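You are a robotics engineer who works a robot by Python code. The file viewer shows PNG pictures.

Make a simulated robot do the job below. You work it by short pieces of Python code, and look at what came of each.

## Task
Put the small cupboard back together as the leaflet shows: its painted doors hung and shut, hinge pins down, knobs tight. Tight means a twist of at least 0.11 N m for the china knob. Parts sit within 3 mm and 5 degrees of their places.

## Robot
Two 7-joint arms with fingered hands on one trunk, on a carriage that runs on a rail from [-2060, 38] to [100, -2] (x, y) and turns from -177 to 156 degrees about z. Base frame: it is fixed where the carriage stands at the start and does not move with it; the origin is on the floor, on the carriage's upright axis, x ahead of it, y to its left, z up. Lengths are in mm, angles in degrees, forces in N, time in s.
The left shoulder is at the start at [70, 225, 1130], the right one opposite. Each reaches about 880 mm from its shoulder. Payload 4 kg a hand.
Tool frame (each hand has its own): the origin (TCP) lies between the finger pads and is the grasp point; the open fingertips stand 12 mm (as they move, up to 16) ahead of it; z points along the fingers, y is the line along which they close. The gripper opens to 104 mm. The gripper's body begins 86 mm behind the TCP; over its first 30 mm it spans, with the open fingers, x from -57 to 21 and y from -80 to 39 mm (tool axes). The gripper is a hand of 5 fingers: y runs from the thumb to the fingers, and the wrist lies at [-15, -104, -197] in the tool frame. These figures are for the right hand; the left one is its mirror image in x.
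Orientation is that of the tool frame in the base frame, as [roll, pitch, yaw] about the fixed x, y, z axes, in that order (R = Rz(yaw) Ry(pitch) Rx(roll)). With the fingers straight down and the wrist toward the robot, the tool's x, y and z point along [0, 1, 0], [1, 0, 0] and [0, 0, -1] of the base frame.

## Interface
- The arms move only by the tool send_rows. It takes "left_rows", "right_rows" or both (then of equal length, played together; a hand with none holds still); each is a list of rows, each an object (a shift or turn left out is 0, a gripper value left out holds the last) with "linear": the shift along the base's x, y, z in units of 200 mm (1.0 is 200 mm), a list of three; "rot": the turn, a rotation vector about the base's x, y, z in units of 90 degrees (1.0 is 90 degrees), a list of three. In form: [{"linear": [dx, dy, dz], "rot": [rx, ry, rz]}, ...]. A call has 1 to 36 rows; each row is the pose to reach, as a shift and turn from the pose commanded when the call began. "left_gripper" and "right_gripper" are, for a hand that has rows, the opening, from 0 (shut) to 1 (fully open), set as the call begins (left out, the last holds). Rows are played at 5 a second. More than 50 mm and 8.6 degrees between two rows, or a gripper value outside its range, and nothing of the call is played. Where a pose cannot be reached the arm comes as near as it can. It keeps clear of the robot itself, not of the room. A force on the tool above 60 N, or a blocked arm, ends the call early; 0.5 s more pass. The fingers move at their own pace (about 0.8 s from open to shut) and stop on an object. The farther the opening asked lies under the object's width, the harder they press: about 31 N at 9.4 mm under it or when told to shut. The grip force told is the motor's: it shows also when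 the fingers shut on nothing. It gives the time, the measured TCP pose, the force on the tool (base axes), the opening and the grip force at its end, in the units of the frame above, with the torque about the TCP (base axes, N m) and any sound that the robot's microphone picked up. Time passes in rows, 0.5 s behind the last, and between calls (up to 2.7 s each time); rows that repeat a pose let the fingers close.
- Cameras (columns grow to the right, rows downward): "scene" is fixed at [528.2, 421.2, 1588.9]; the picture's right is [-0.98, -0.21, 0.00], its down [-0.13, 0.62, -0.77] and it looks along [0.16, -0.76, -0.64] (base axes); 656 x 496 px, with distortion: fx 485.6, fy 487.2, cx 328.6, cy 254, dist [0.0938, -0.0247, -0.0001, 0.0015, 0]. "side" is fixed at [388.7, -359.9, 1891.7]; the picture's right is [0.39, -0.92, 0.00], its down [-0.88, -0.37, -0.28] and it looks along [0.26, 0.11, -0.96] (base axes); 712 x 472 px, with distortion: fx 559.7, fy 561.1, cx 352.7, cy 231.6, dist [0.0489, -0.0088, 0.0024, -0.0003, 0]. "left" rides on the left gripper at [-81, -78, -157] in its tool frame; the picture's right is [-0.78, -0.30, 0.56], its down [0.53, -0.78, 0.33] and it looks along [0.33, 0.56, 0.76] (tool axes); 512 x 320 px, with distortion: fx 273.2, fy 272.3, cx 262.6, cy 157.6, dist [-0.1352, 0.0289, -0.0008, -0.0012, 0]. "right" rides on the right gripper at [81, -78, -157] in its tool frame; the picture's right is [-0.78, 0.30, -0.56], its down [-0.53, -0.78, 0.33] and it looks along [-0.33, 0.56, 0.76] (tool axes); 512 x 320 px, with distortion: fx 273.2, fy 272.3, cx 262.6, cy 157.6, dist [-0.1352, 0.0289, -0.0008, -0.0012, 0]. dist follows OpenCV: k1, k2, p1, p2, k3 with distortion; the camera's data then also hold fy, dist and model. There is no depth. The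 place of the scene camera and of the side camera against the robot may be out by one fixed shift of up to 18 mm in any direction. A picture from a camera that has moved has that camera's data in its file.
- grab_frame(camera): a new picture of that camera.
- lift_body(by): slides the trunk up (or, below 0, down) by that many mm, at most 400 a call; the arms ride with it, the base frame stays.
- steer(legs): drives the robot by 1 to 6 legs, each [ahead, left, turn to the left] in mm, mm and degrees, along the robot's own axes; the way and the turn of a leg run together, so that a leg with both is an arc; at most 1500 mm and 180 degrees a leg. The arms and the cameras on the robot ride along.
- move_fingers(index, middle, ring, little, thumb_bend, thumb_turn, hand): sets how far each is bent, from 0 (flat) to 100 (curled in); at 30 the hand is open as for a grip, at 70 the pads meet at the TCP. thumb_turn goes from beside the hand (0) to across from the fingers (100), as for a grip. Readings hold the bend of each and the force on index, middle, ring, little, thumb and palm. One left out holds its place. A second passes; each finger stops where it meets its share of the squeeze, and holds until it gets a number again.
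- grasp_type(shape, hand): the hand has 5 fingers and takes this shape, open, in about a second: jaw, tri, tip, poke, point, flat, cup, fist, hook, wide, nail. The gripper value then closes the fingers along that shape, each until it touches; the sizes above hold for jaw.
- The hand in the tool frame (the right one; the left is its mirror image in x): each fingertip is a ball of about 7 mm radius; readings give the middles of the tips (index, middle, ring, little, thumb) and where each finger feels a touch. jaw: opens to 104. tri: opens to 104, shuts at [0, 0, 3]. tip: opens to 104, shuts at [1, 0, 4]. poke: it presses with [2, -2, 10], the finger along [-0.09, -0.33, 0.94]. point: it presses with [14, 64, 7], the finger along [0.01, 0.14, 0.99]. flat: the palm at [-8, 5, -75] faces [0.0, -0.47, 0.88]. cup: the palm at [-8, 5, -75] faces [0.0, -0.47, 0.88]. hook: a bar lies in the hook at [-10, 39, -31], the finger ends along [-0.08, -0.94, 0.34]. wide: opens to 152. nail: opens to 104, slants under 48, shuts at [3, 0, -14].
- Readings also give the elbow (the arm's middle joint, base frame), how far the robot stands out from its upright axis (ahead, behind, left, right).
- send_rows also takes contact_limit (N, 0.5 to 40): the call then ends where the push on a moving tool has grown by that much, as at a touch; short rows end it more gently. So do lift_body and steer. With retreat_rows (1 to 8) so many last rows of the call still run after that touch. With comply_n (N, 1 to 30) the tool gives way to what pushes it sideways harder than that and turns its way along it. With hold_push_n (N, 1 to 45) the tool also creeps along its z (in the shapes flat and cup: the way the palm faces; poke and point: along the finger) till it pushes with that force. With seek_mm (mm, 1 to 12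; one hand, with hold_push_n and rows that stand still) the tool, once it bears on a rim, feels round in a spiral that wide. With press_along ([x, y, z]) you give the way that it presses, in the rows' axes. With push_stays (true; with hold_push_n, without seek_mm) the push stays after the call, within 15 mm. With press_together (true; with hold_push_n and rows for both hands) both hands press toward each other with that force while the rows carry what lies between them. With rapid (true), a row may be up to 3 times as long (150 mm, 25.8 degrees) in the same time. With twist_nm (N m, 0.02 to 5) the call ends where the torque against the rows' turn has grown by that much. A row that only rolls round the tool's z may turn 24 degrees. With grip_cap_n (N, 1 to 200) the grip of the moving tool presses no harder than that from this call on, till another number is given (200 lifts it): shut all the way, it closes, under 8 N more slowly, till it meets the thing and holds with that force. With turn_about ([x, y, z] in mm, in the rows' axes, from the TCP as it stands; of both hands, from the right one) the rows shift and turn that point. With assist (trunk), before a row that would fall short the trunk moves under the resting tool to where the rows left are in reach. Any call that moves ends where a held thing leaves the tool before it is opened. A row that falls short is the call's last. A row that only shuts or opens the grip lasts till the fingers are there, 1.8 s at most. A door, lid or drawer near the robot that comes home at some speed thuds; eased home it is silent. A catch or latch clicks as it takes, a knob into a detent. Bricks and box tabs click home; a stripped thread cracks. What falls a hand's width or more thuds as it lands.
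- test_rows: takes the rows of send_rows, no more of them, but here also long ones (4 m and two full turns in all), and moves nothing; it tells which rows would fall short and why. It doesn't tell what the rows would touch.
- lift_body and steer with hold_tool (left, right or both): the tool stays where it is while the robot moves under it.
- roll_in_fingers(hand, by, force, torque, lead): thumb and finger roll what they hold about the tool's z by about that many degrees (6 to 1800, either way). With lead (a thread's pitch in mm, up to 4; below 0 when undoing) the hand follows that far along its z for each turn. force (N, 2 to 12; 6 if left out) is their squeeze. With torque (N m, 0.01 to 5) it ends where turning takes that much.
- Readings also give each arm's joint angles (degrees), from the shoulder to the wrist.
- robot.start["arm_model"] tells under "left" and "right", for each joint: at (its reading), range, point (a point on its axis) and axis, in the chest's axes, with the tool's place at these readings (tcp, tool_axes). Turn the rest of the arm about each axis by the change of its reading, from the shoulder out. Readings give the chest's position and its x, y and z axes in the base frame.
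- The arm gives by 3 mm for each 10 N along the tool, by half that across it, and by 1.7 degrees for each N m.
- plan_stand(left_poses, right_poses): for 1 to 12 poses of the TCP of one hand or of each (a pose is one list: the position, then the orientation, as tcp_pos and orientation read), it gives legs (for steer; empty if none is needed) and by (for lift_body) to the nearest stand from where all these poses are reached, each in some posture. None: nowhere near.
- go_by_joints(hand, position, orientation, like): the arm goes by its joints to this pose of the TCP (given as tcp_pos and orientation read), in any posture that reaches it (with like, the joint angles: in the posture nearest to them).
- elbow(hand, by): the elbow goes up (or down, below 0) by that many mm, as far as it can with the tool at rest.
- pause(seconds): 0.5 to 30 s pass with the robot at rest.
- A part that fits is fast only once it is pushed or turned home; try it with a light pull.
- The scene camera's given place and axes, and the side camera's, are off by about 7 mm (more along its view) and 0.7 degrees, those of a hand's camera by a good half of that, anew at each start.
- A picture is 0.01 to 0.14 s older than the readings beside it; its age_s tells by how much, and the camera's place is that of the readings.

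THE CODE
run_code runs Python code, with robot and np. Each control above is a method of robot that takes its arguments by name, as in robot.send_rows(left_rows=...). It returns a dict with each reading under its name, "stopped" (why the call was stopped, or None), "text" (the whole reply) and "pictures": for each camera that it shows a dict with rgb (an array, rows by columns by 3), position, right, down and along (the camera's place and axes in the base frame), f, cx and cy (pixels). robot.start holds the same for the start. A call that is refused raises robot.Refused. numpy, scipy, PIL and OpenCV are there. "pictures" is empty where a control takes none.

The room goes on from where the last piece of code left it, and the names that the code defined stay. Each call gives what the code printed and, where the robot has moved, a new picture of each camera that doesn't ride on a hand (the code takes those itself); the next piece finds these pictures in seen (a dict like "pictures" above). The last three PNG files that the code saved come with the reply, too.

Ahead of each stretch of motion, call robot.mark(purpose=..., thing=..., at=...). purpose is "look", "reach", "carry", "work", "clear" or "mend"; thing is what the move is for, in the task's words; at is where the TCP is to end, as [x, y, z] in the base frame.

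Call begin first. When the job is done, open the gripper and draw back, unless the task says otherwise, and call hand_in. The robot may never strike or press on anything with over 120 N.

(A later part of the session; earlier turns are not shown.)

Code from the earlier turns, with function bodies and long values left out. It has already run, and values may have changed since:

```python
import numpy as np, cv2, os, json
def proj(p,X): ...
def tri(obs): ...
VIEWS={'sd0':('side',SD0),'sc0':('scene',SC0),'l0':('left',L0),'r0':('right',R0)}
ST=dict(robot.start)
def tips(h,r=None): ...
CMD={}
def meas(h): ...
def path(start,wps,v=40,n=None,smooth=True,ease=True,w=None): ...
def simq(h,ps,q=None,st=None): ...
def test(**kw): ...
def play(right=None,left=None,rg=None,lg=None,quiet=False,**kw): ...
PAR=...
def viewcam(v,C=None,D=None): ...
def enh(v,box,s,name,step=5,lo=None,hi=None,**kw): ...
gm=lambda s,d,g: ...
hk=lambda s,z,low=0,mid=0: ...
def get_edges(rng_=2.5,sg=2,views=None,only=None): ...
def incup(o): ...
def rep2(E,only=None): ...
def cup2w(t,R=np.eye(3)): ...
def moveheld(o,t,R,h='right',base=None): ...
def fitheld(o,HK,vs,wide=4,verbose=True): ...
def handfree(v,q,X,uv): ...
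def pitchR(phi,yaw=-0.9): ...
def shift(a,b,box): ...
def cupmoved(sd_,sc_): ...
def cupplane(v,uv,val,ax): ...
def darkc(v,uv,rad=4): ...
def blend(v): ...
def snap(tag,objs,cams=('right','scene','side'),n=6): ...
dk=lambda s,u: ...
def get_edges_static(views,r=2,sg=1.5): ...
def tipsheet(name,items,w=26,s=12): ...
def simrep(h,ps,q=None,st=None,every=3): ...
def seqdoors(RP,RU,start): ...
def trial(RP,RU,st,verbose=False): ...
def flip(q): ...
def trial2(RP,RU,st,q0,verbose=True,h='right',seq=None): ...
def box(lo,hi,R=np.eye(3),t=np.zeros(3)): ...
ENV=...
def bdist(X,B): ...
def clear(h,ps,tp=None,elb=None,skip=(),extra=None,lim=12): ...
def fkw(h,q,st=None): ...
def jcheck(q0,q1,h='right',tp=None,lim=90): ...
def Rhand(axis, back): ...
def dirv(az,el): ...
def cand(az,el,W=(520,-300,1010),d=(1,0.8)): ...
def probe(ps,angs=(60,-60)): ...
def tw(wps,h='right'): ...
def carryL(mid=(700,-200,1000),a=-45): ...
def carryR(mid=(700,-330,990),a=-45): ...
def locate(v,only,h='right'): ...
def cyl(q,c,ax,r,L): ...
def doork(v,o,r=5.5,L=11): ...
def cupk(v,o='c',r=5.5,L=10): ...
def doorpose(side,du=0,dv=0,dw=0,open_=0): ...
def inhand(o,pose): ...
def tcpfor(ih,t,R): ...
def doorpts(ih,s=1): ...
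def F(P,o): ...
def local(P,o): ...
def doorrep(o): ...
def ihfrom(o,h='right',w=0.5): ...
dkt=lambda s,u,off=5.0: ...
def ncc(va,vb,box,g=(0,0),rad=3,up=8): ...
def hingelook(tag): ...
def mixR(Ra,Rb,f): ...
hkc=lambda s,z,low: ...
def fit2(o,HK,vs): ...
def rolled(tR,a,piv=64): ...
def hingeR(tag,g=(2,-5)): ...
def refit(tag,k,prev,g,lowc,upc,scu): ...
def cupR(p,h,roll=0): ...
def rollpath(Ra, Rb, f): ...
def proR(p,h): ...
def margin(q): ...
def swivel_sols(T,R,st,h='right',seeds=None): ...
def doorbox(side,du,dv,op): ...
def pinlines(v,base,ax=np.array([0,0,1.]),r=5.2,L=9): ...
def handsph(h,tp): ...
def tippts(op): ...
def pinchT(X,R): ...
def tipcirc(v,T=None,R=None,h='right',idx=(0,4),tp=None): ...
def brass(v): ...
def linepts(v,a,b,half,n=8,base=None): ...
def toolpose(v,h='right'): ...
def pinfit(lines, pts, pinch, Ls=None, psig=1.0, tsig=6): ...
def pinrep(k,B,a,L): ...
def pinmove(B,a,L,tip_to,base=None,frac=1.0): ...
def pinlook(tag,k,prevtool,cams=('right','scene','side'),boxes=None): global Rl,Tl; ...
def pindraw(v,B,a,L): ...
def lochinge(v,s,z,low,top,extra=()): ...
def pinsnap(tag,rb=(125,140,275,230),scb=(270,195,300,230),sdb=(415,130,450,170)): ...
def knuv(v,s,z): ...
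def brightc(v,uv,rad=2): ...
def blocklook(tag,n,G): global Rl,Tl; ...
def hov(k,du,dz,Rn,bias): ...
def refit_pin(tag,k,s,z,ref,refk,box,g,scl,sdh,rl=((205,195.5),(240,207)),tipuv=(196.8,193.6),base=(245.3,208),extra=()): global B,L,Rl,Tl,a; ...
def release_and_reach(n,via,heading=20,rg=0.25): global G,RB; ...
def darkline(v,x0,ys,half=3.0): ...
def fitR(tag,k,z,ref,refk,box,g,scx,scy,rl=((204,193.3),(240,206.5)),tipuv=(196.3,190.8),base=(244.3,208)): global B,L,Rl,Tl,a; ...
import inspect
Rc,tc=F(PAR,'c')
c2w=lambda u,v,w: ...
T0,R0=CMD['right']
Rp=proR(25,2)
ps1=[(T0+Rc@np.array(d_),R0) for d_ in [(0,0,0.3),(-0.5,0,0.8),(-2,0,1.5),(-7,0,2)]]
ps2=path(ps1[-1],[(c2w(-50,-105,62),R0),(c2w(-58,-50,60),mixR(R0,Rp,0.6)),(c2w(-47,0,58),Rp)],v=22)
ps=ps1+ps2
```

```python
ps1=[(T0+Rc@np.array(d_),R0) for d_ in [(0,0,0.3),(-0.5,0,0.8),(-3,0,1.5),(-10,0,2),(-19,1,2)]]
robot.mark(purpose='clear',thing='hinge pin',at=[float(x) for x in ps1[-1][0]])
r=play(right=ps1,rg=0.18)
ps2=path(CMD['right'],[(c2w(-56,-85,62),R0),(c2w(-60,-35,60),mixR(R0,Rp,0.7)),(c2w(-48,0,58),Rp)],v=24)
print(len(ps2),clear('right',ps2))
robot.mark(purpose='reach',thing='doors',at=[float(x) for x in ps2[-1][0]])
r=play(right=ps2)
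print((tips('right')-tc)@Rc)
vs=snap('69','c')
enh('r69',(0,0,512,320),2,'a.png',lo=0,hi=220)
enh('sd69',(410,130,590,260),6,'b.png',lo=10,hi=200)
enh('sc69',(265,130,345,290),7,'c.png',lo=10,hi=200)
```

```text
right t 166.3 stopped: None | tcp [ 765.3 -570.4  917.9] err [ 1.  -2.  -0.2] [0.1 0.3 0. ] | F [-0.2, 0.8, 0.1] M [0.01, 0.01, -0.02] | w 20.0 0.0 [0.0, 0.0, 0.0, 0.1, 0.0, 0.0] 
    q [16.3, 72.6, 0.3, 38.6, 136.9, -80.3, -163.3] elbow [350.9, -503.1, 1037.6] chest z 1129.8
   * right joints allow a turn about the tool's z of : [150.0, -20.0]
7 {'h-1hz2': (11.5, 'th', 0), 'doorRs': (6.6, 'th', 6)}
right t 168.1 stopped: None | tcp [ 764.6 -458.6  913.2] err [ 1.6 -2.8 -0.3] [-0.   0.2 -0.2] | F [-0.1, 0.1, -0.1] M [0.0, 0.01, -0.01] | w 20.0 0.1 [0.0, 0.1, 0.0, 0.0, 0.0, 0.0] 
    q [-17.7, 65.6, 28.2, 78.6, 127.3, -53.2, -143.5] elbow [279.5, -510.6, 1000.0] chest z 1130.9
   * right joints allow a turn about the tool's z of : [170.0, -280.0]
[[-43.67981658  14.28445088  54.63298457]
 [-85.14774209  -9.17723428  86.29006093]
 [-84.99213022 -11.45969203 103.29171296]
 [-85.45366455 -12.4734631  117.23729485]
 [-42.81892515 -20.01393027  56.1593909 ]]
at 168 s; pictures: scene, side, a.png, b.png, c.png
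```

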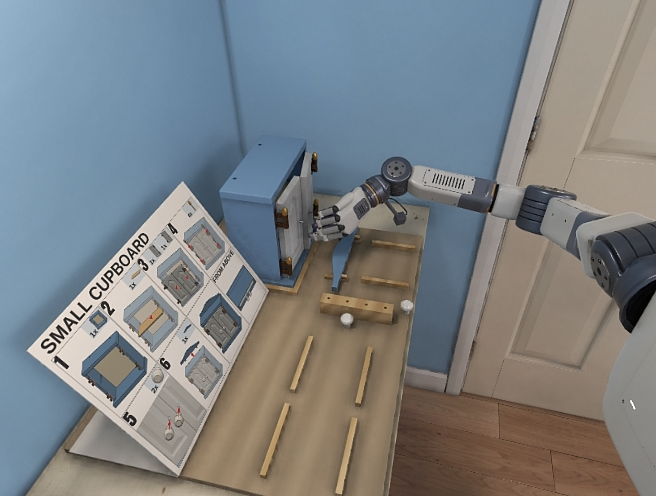

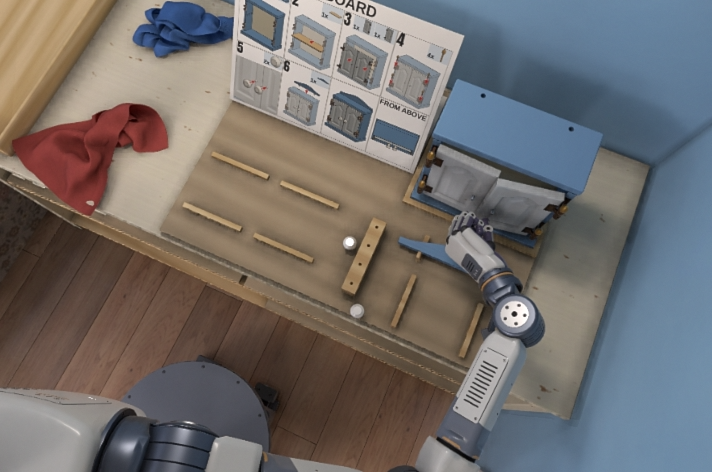

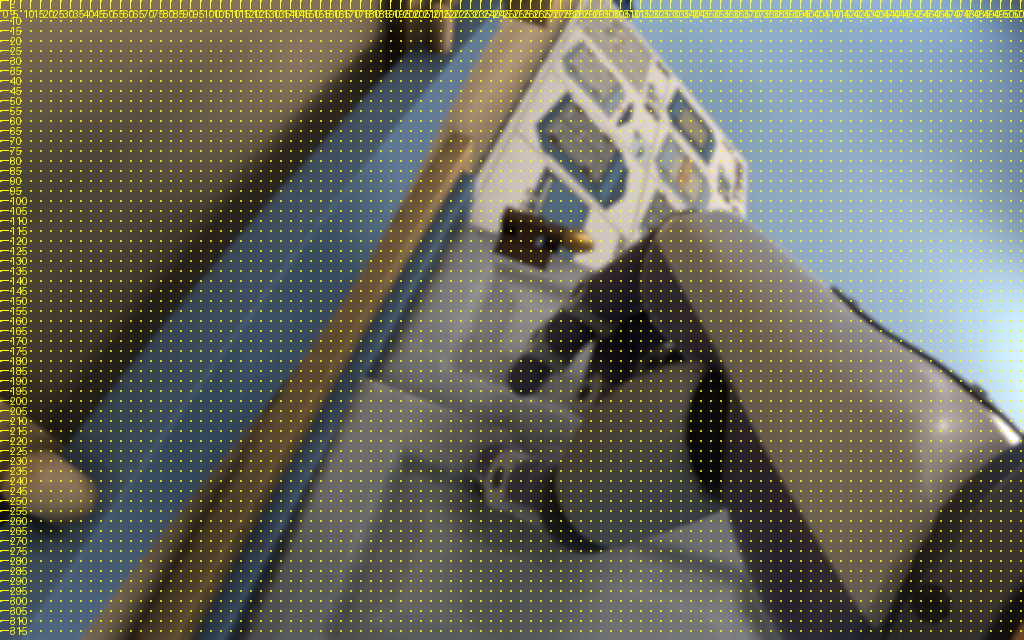

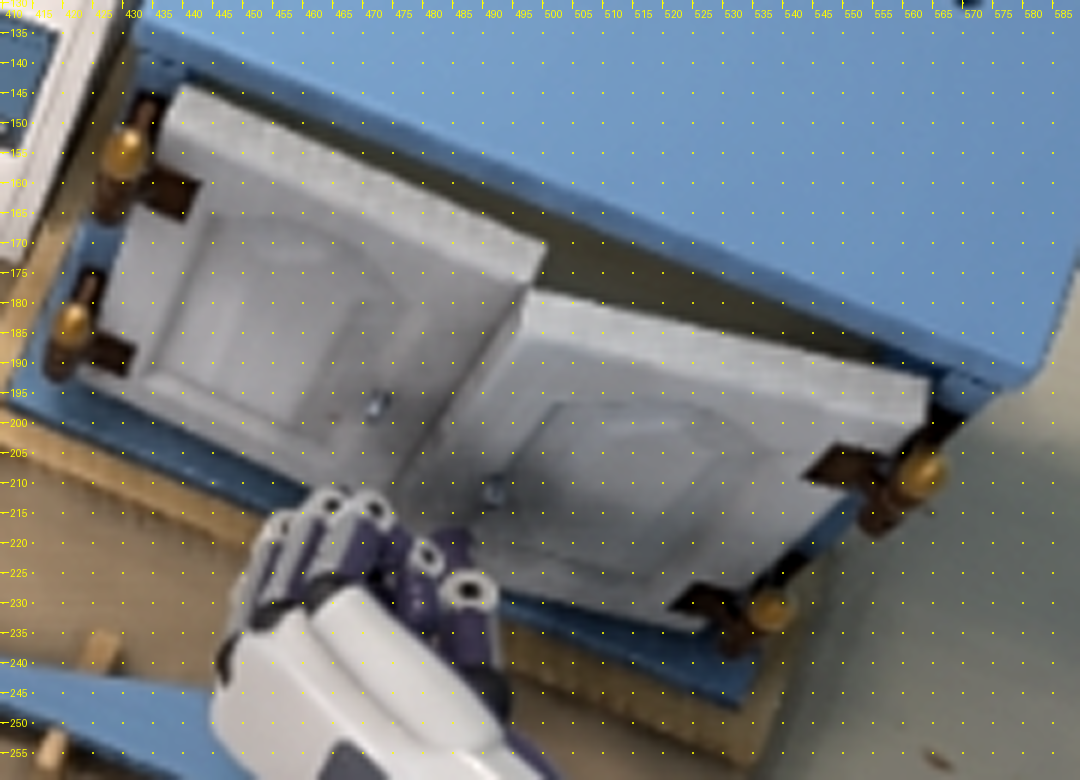

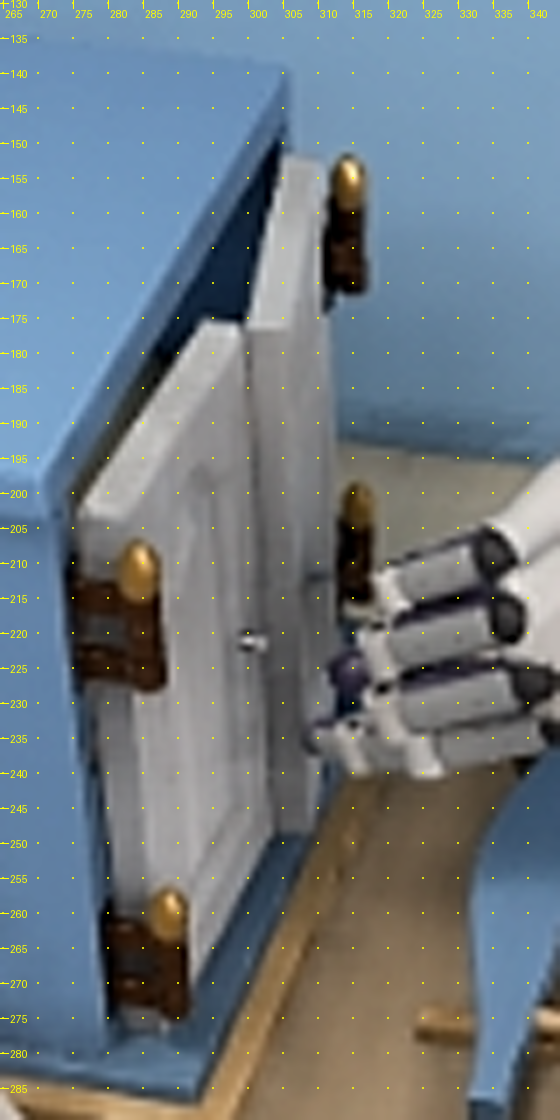

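```python
T0,R0=CMD['right']
du=np.cumsum([3,4,4,3,2.5,2,2,1.5,1.5,1,1,1,1])
ps=[(T0+Rc@np.array([d_,min(d_/8,1)*1.0,0]),R0) for d_ in du]
robot.mark(purpose='work',thing='doors',at=[float(x) for x in ps[-1][0]])
r=play(right=ps,contact_limit=3)
print((tips('right')-tc)@Rc)
vs=snap('70','c')
print(cupmoved('sd70','sc70'))
enh('sd70',(410,130,590,260),6,'b.png',lo=10,hi=200)
enh('sc70',(265,130,345,290),7,'c.png',lo=10,hi=200)
```

```text
right t 169.7 stopped: stopped in row 5 (right hand): the force on the tool changed by as much as was asked; the commanded pose now lies on the row's line, as far along as the tool got | tcp [ 775.2 -457.3  913.8] err [-15.3  -2.    0.3] [-0.1  0.2 -0.2] | F [-2.3, -0.1, -0.1] M [0.02, 0.05, -0.02] | w 17.6 0.0 [0.0, 0.0, 0.1, 0.0, 2.0, 0.0] 
    q [-13.4, 66.5, 24.0, 76.5, 127.5, -53.1, -144.0] elbow [291.3, -509.9, 1002.8] chest z 1130.9
   * right_touch : [None, None, None, None, [-5.4, -19.5, 12.5]]
   * right joints allow a turn about the tool's z of : [360.0, -280.0]
   * stopped in row 5 (right hand) : the force on the tool changed by as much as was asked; the commanded pose now lies on the row's line, as far along as the tool got
[[-33.10768463  15.77345097  55.22043456]
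 [-74.57293883  -7.67162297  86.89331257]
 [-74.41760637  -9.94143703 103.89665977]
 [-74.87951246 -10.94493525 117.84297233]
 [-32.93049375 -18.05772171  56.53205896]]
Traceback (most recent call last):
  File "code160", line 8, in <module>
    print(cupmoved('sd70','sc70'))
          ~~~~~~~~^^^^^^^^^^^^^^^
  File "code40", line 6, in cupmoved
    return [shift(SD0['rgb'],sd_,(470,85,495,105)),shift(SD0['rgb'],sd_,(560,118,582,140)),shift(SC0['rgb'],sc_,(225,168,245,188))]
            ~~~~~^^^^^^^^^^^^^^^^^^^^^^^^^^^^^^^^^
  File "code40", line 3, in shift
    x0,y0,x1,y1=box; A=cv2.cvtColor(a[y0:y1,x0:x1],cv2.COLOR_RGB2GRAY).astype(np.float32); B=cv2.cvtColor(b[y0:y1,x0:x1],cv2.COLOR_RGB2GRAY).astype(np.float32)
                                                                                                          ~^^^^^^^^^^^^^
TypeError: string indices must be integers, not 'tuple'
at 170 s; pictures: scene, side
```

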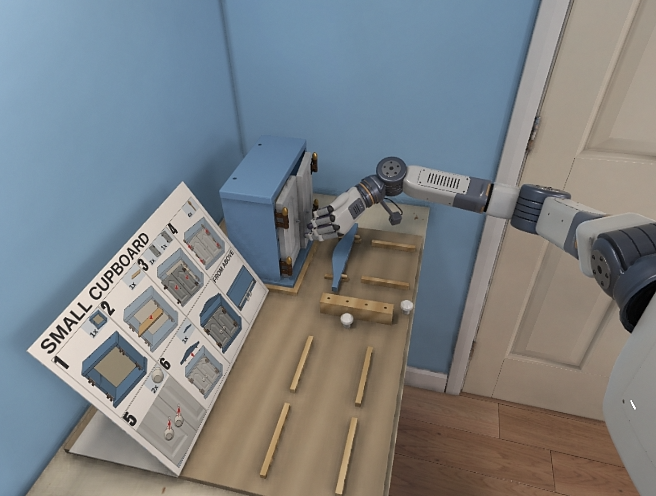

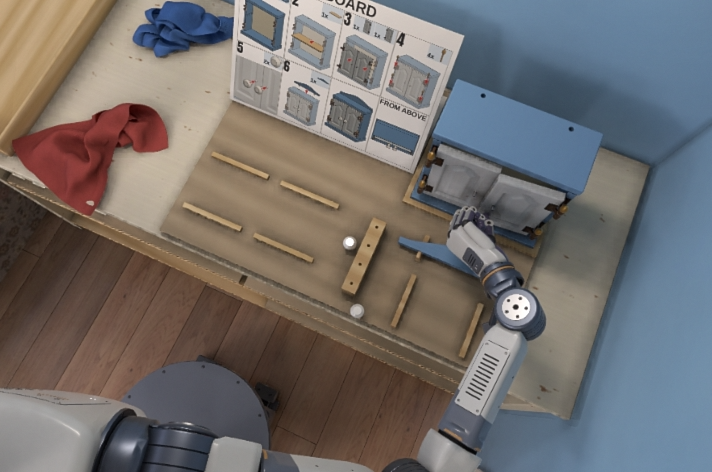

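```python
cm=lambda t: cupmoved(VIEWS['sd'+t][1]['rgb'],VIEWS['sc'+t][1]['rgb'])
print(cm('69'),cm('70'))
enh('sd70',(410,130,590,260),6,'b.png',lo=10,hi=200)
enh('sc70',(265,130,345,290),7,'c.png',lo=10,hi=200)
enh('r70',(140,90,340,300),5,'a.png',lo=0,hi=160)
```

```text
[(array([ 0.09, -0.36], dtype=float32), 0.961), (array([ 0.15, -0.33], dtype=float32), 0.96), (array([-0.58,  0.05], dtype=float32), 0.936)] [(array([ 0.11, -0.38], dtype=float32), 0.963), (array([ 0.15, -0.3 ], dtype=float32), 0.961), (array([-0.6 ,  0.06], dtype=float32), 0.936)]
at 170 s; pictures: b.png, c.png, a.png
```

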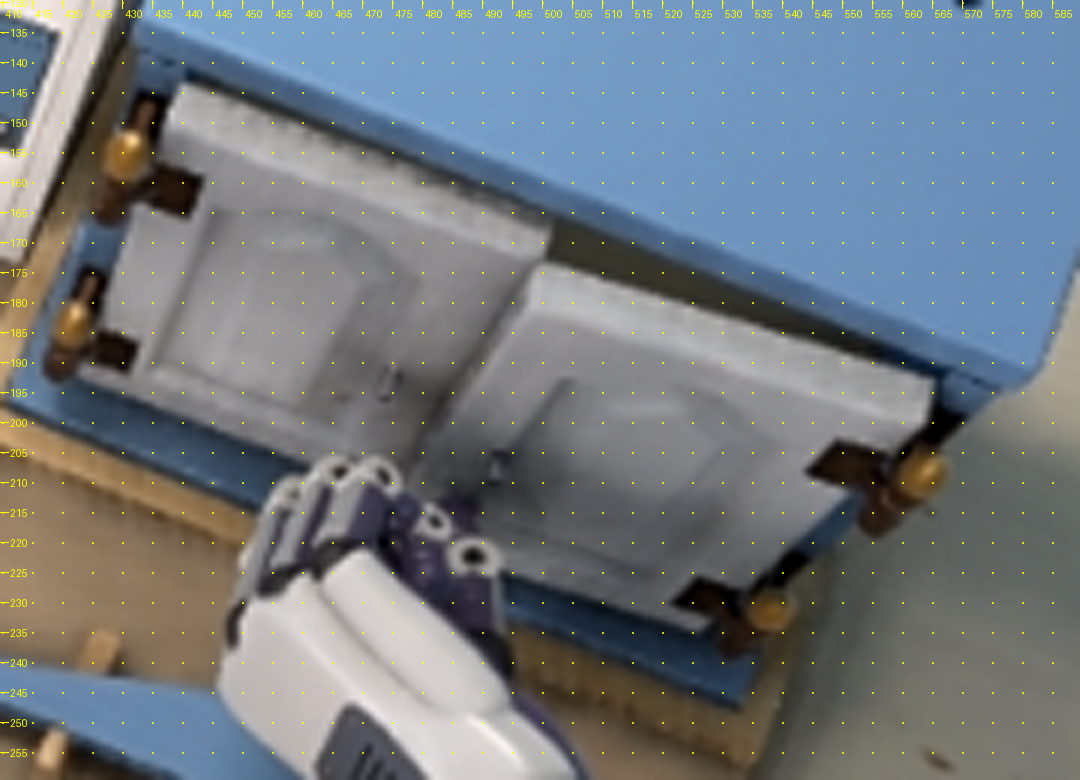

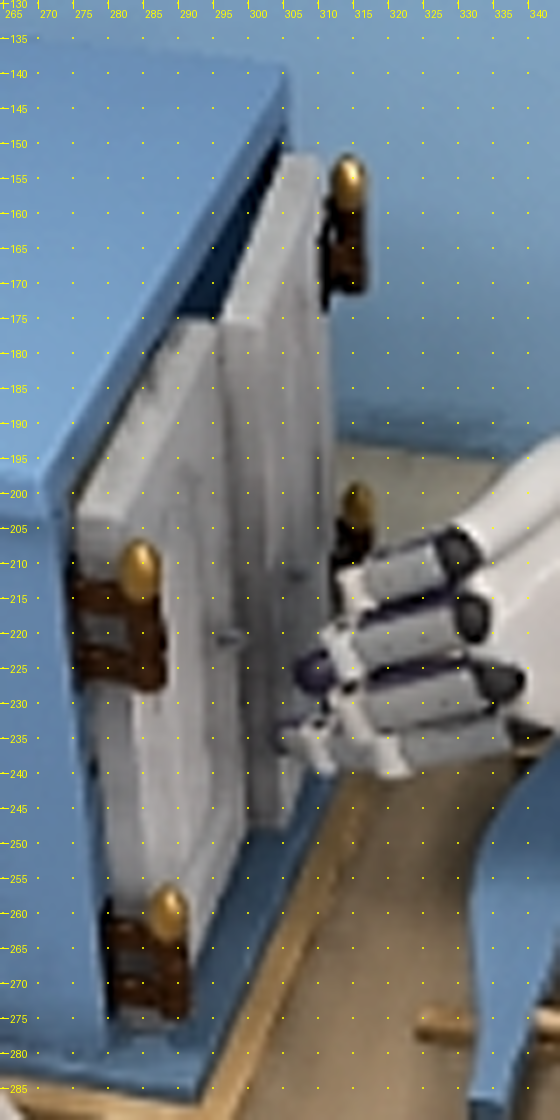

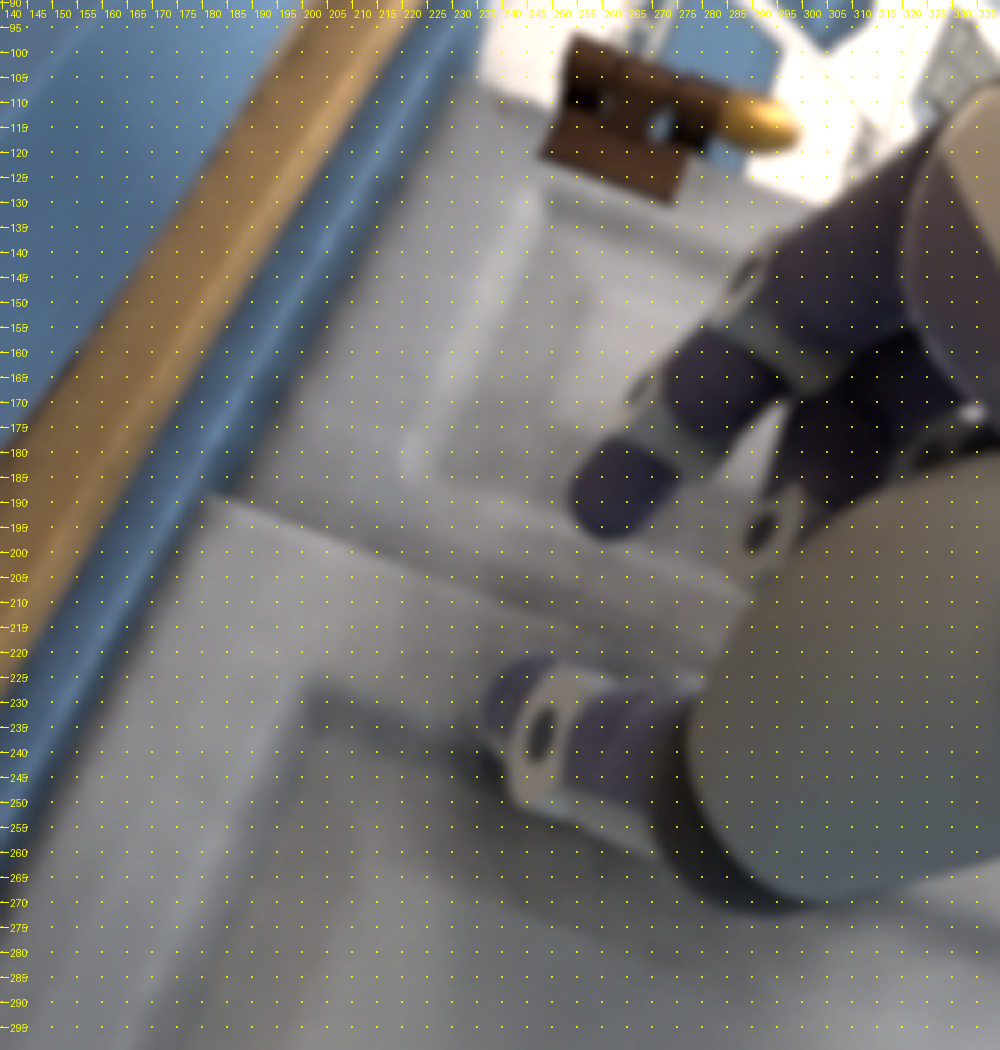

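```python
for nm,uv in dict(Lbl=(440.3,143.2),Lbr=(502,166.5),Lfr=(499,173.3),Rbl=(499,172.8),Rfl=(496.5,180.3),Rbr=(565.8,193),Rfr=(564,200.5)).items(): print(nm,cupplane('sd70',uv,200.7,2))
enh('sd70',(480,155,520,195),24,'b.png',lo=40,hi=190)
enh('sd69',(480,155,520,195),24,'a.png',lo=40,hi=190)
enh('sc70',(280,160,315,255),11,'c.png',lo=30,hi=190)
```

```text
Lbl [ -0.9 107.7 200.7]
Lbr [  1.2   1.3 200.7]
Lfr [-11.9   1.7 200.7]
Rbl [-11.1   2.  200.7]
Rfl [-25.    1.3 200.7]
Rbr [  -0.8 -106.5  200.7]
Rfr [ -14.1 -107.9  200.7]
at 170 s; pictures: b.png, a.png, c.png
```

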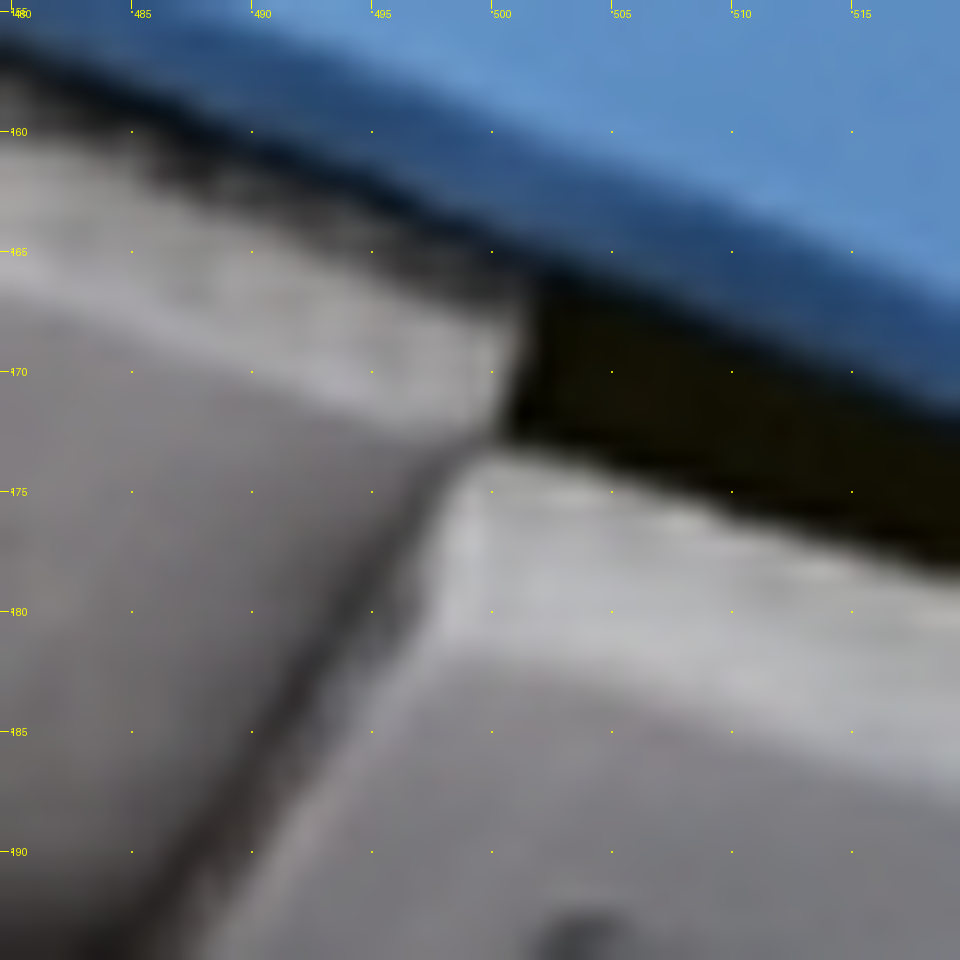

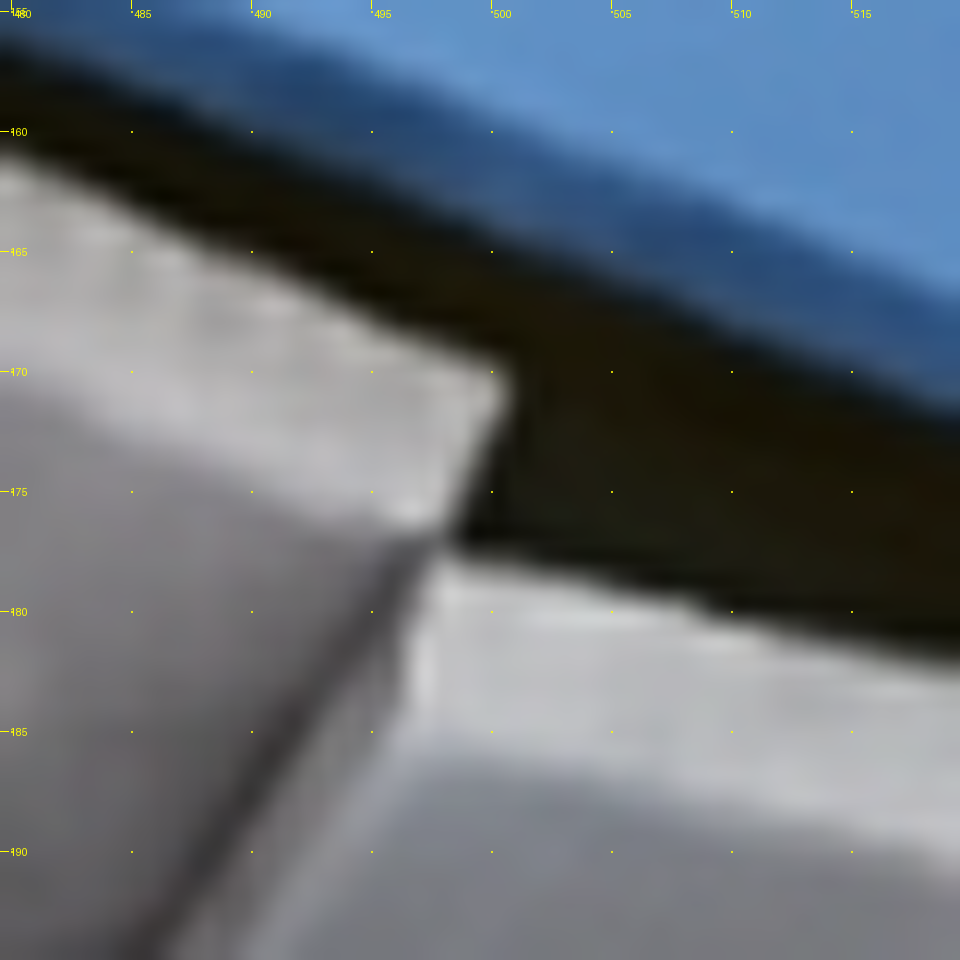

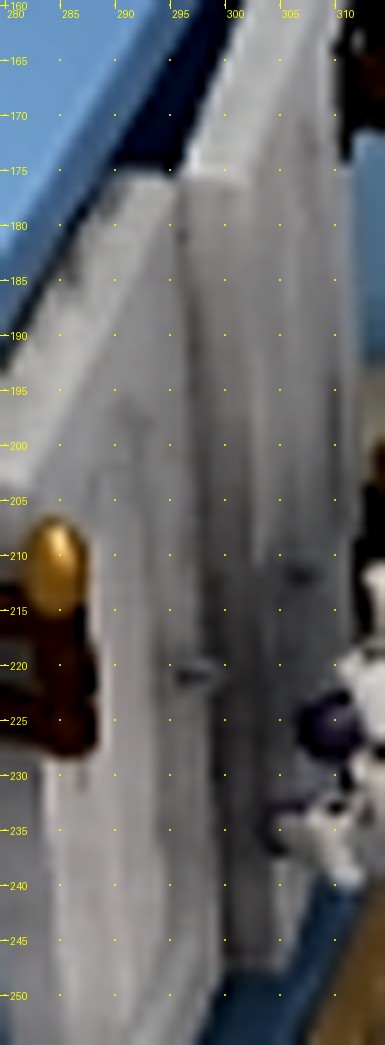

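```python
enh('sc68',(292,203,320,230),30,'a.png',lo=30,hi=230)
enh('sd68',(462,186,502,222),24,'b.png',lo=30,hi=230)
T,R=meas('right')
enh('sc70',(290,203,322,243),24,'c.png',lo=10,hi=150,lines=tipcirc('sc70',T,R))
```

```text
at 170 s; pictures: a.png, b.png, c.png
```

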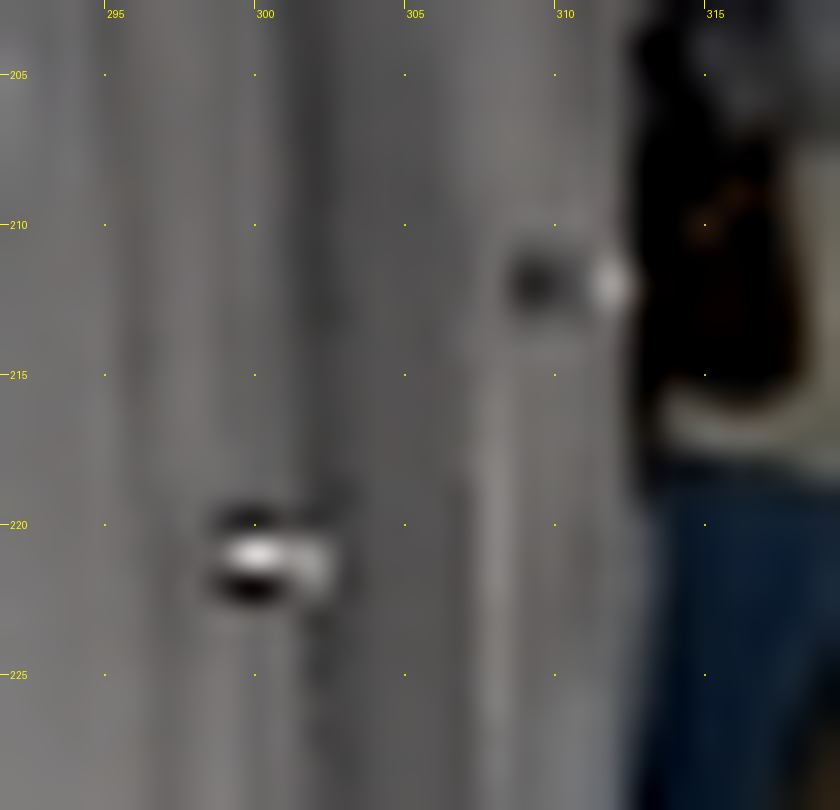

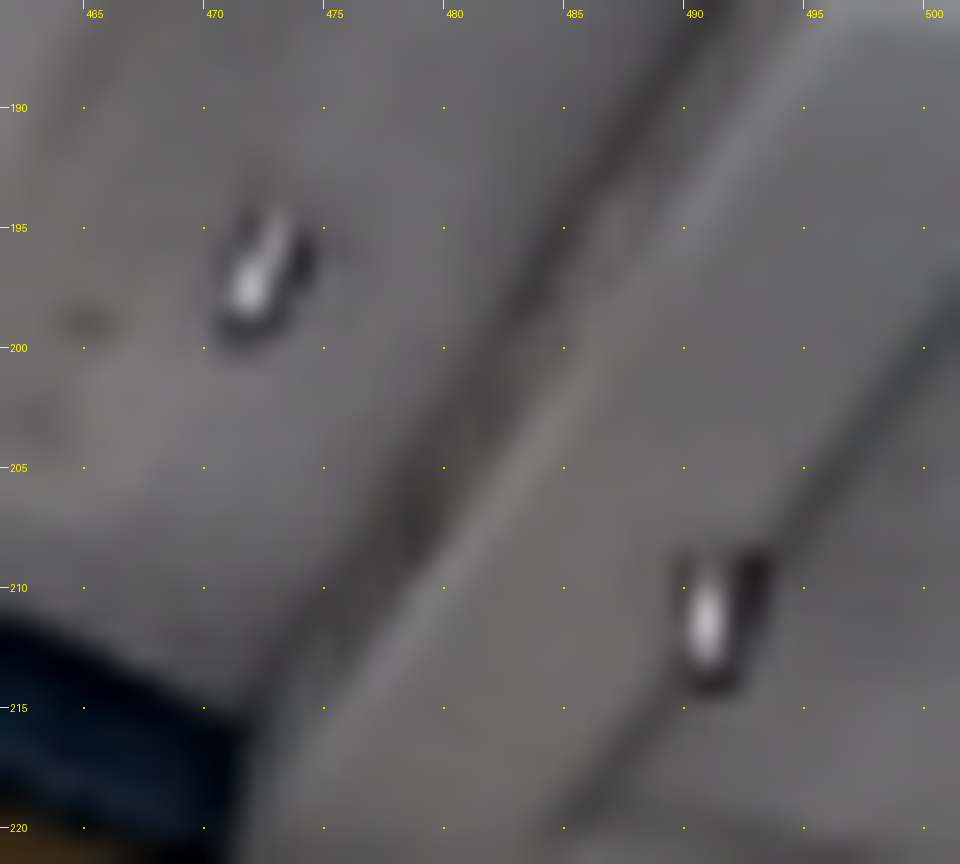

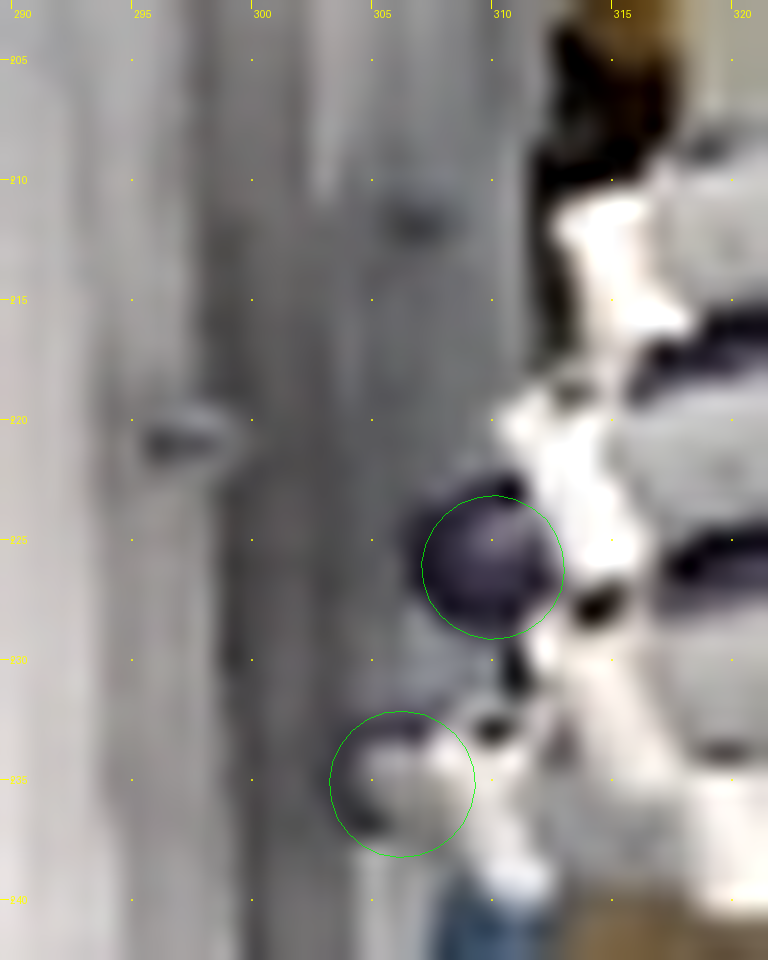

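```python
def triC(obs):
    X,res=tri([(viewcam(v),np.array(uv,float)) for v,uv in obs]); Rc,tc=F(PAR,'c'); return (Rc.T@(X-tc)).round(1),res
print('L mid',triC([('sc68',(300.5,221.3)),('sd68',(472.4,196.8))]))
print('R mid',triC([('sc68',(310.5,212.0)),('sd68',(491.3,211.0))]))
print('L tip',triC([('sc68',(302.2,221.5)),('sd68',(471.7,198.8))]))
print('R tip',triC([('sc68',(312.3,212.1)),('sd68',(491.1,213.2))]))
print('thumb', cupplane('sc70',(309.5,225.8),-18,1))
enh('sd70',(470,195,505,230),26,'b.png',lo=10,hi=150,lines=tipcirc('sd70',T,R))
q=viewcam('r70'); print(toolpose('r70')[0]-T)
dp=cup2w(*doorpose('r',0,0,0,5.6))
ed=lambda a,b: proj(q,np.array([dp[0]+dp[1]@np.array(a,float),dp[0]+dp[1]@np.array(b,float)]))
enh('r70',(140,150,340,300),5,'a.png',lo=0,hi=160,lines=tipcirc('r70',T,R)+[ed((-100,54,0),(0,54,0)),ed((-100,54,0),(-100,0,0)),ed((100,54,0),(0,54,0)),ed((-100,-54,0),(0,-54,0))])
```

```text
L mid (array([-22.5,  20.1,  95.8]), [array([0.1, 0. ]), array([ 0. , -0.1])])
R mid (array([-34.5, -20. ,  96. ]), [array([-0.1, -0. ]), array([-0.1,  0.1])])
L tip (array([-26.5,  19.9,  95.7]), [array([0.1, 0. ]), array([ 0. , -0.1])])
R tip (array([-38.5, -21.1,  95.6]), [array([-0.1, -0.1]), array([-0.1,  0.1])])
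thumb [-31.6 -18.   57.4]
[-0.2541967   0.15422258  0.44173294]
at 170 s; pictures: b.png, a.png
```

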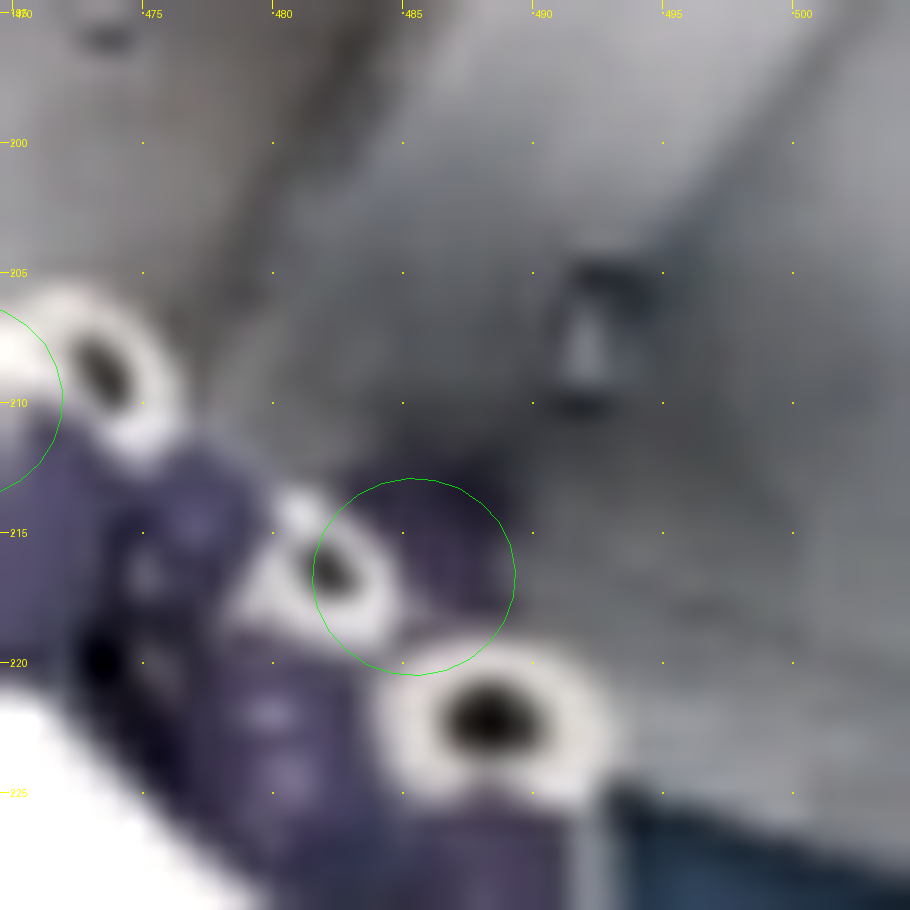

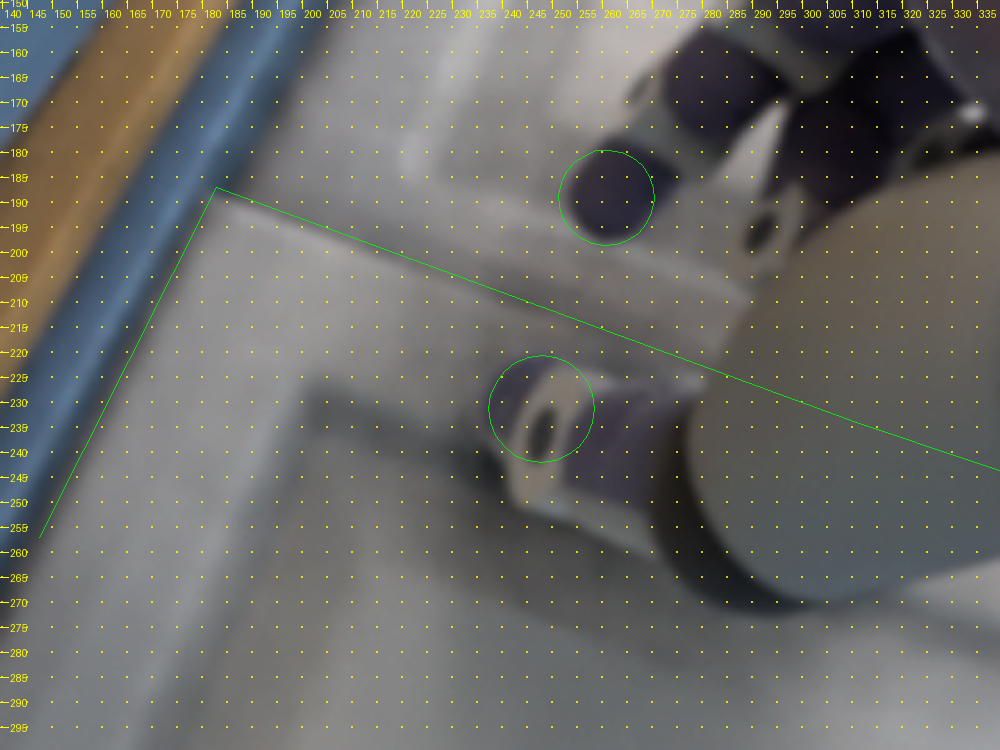

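```python
T0,R0=CMD['right']
seq=[(-0.3,0,3),(-0.6,0.2,8),(-0.8,0.4,13),(-0.8,0.5,18),(-0.8,0.5,23),(-0.8,0.5,27),(-0.7,0.3,29.5),(-0.5,0,31),(-0.2,-0.4,32.2)]
ps=[(T0+Rc@np.array(d_),R0) for d_ in seq]
robot.mark(purpose='mend',thing='right door',at=[float(x) for x in ps[-1][0]])
r=play(right=ps,contact_limit=4)
print((tips('right')-tc)@Rc)
vs=snap('71','c'); print(cm('71'))
T,R=meas('right')
enh('sd71',(480,155,520,195),24,'b.png',lo=40,hi=190)
enh('sc71',(280,160,325,255),11,'c.png',lo=30,hi=190)
enh('r71',(140,150,340,300),5,'a.png',lo=0,hi=160)
```

```text
right t 172.0 stopped: None | tcp [ 775.9 -457.1  944.1] err [ 0.9  0.6 -1.9] [0. 0. 0.] | F [0.4, 0.1, -2.4] M [0.04, 0.01, 0.0] | w 20.7 0.1 [0.1, 0.0, 0.0, 0.0, 1.7, 0.0] 
    q [-15.2, 68.3, 28.0, 78.5, 126.5, -54.0, -139.8] elbow [288.8, -513.5, 1011.4] chest z 1130.9
   * right_touch : [None, None, None, None, [-5.8, -20.2, 3.7]]
   * right joints allow a turn about the tool's z of : [160.0, -290.0]
[[-32.41140357  15.98603669  85.52043456]
 [-73.87665778  -7.45903725 117.19331257]
 [-73.72132531  -9.72885131 134.19665977]
 [-74.1832314  -10.73234953 148.14297233]
 [-33.57652377 -18.71317832  86.71080106]]
[(array([ 0.1 , -0.37], dtype=float32), 0.961), (array([ 0.14, -0.31], dtype=float32), 0.956), (array([-0.58,  0.02], dtype=float32), 0.948)]
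at 172 s; pictures: scene, side, b.png, c.png, a.png
```

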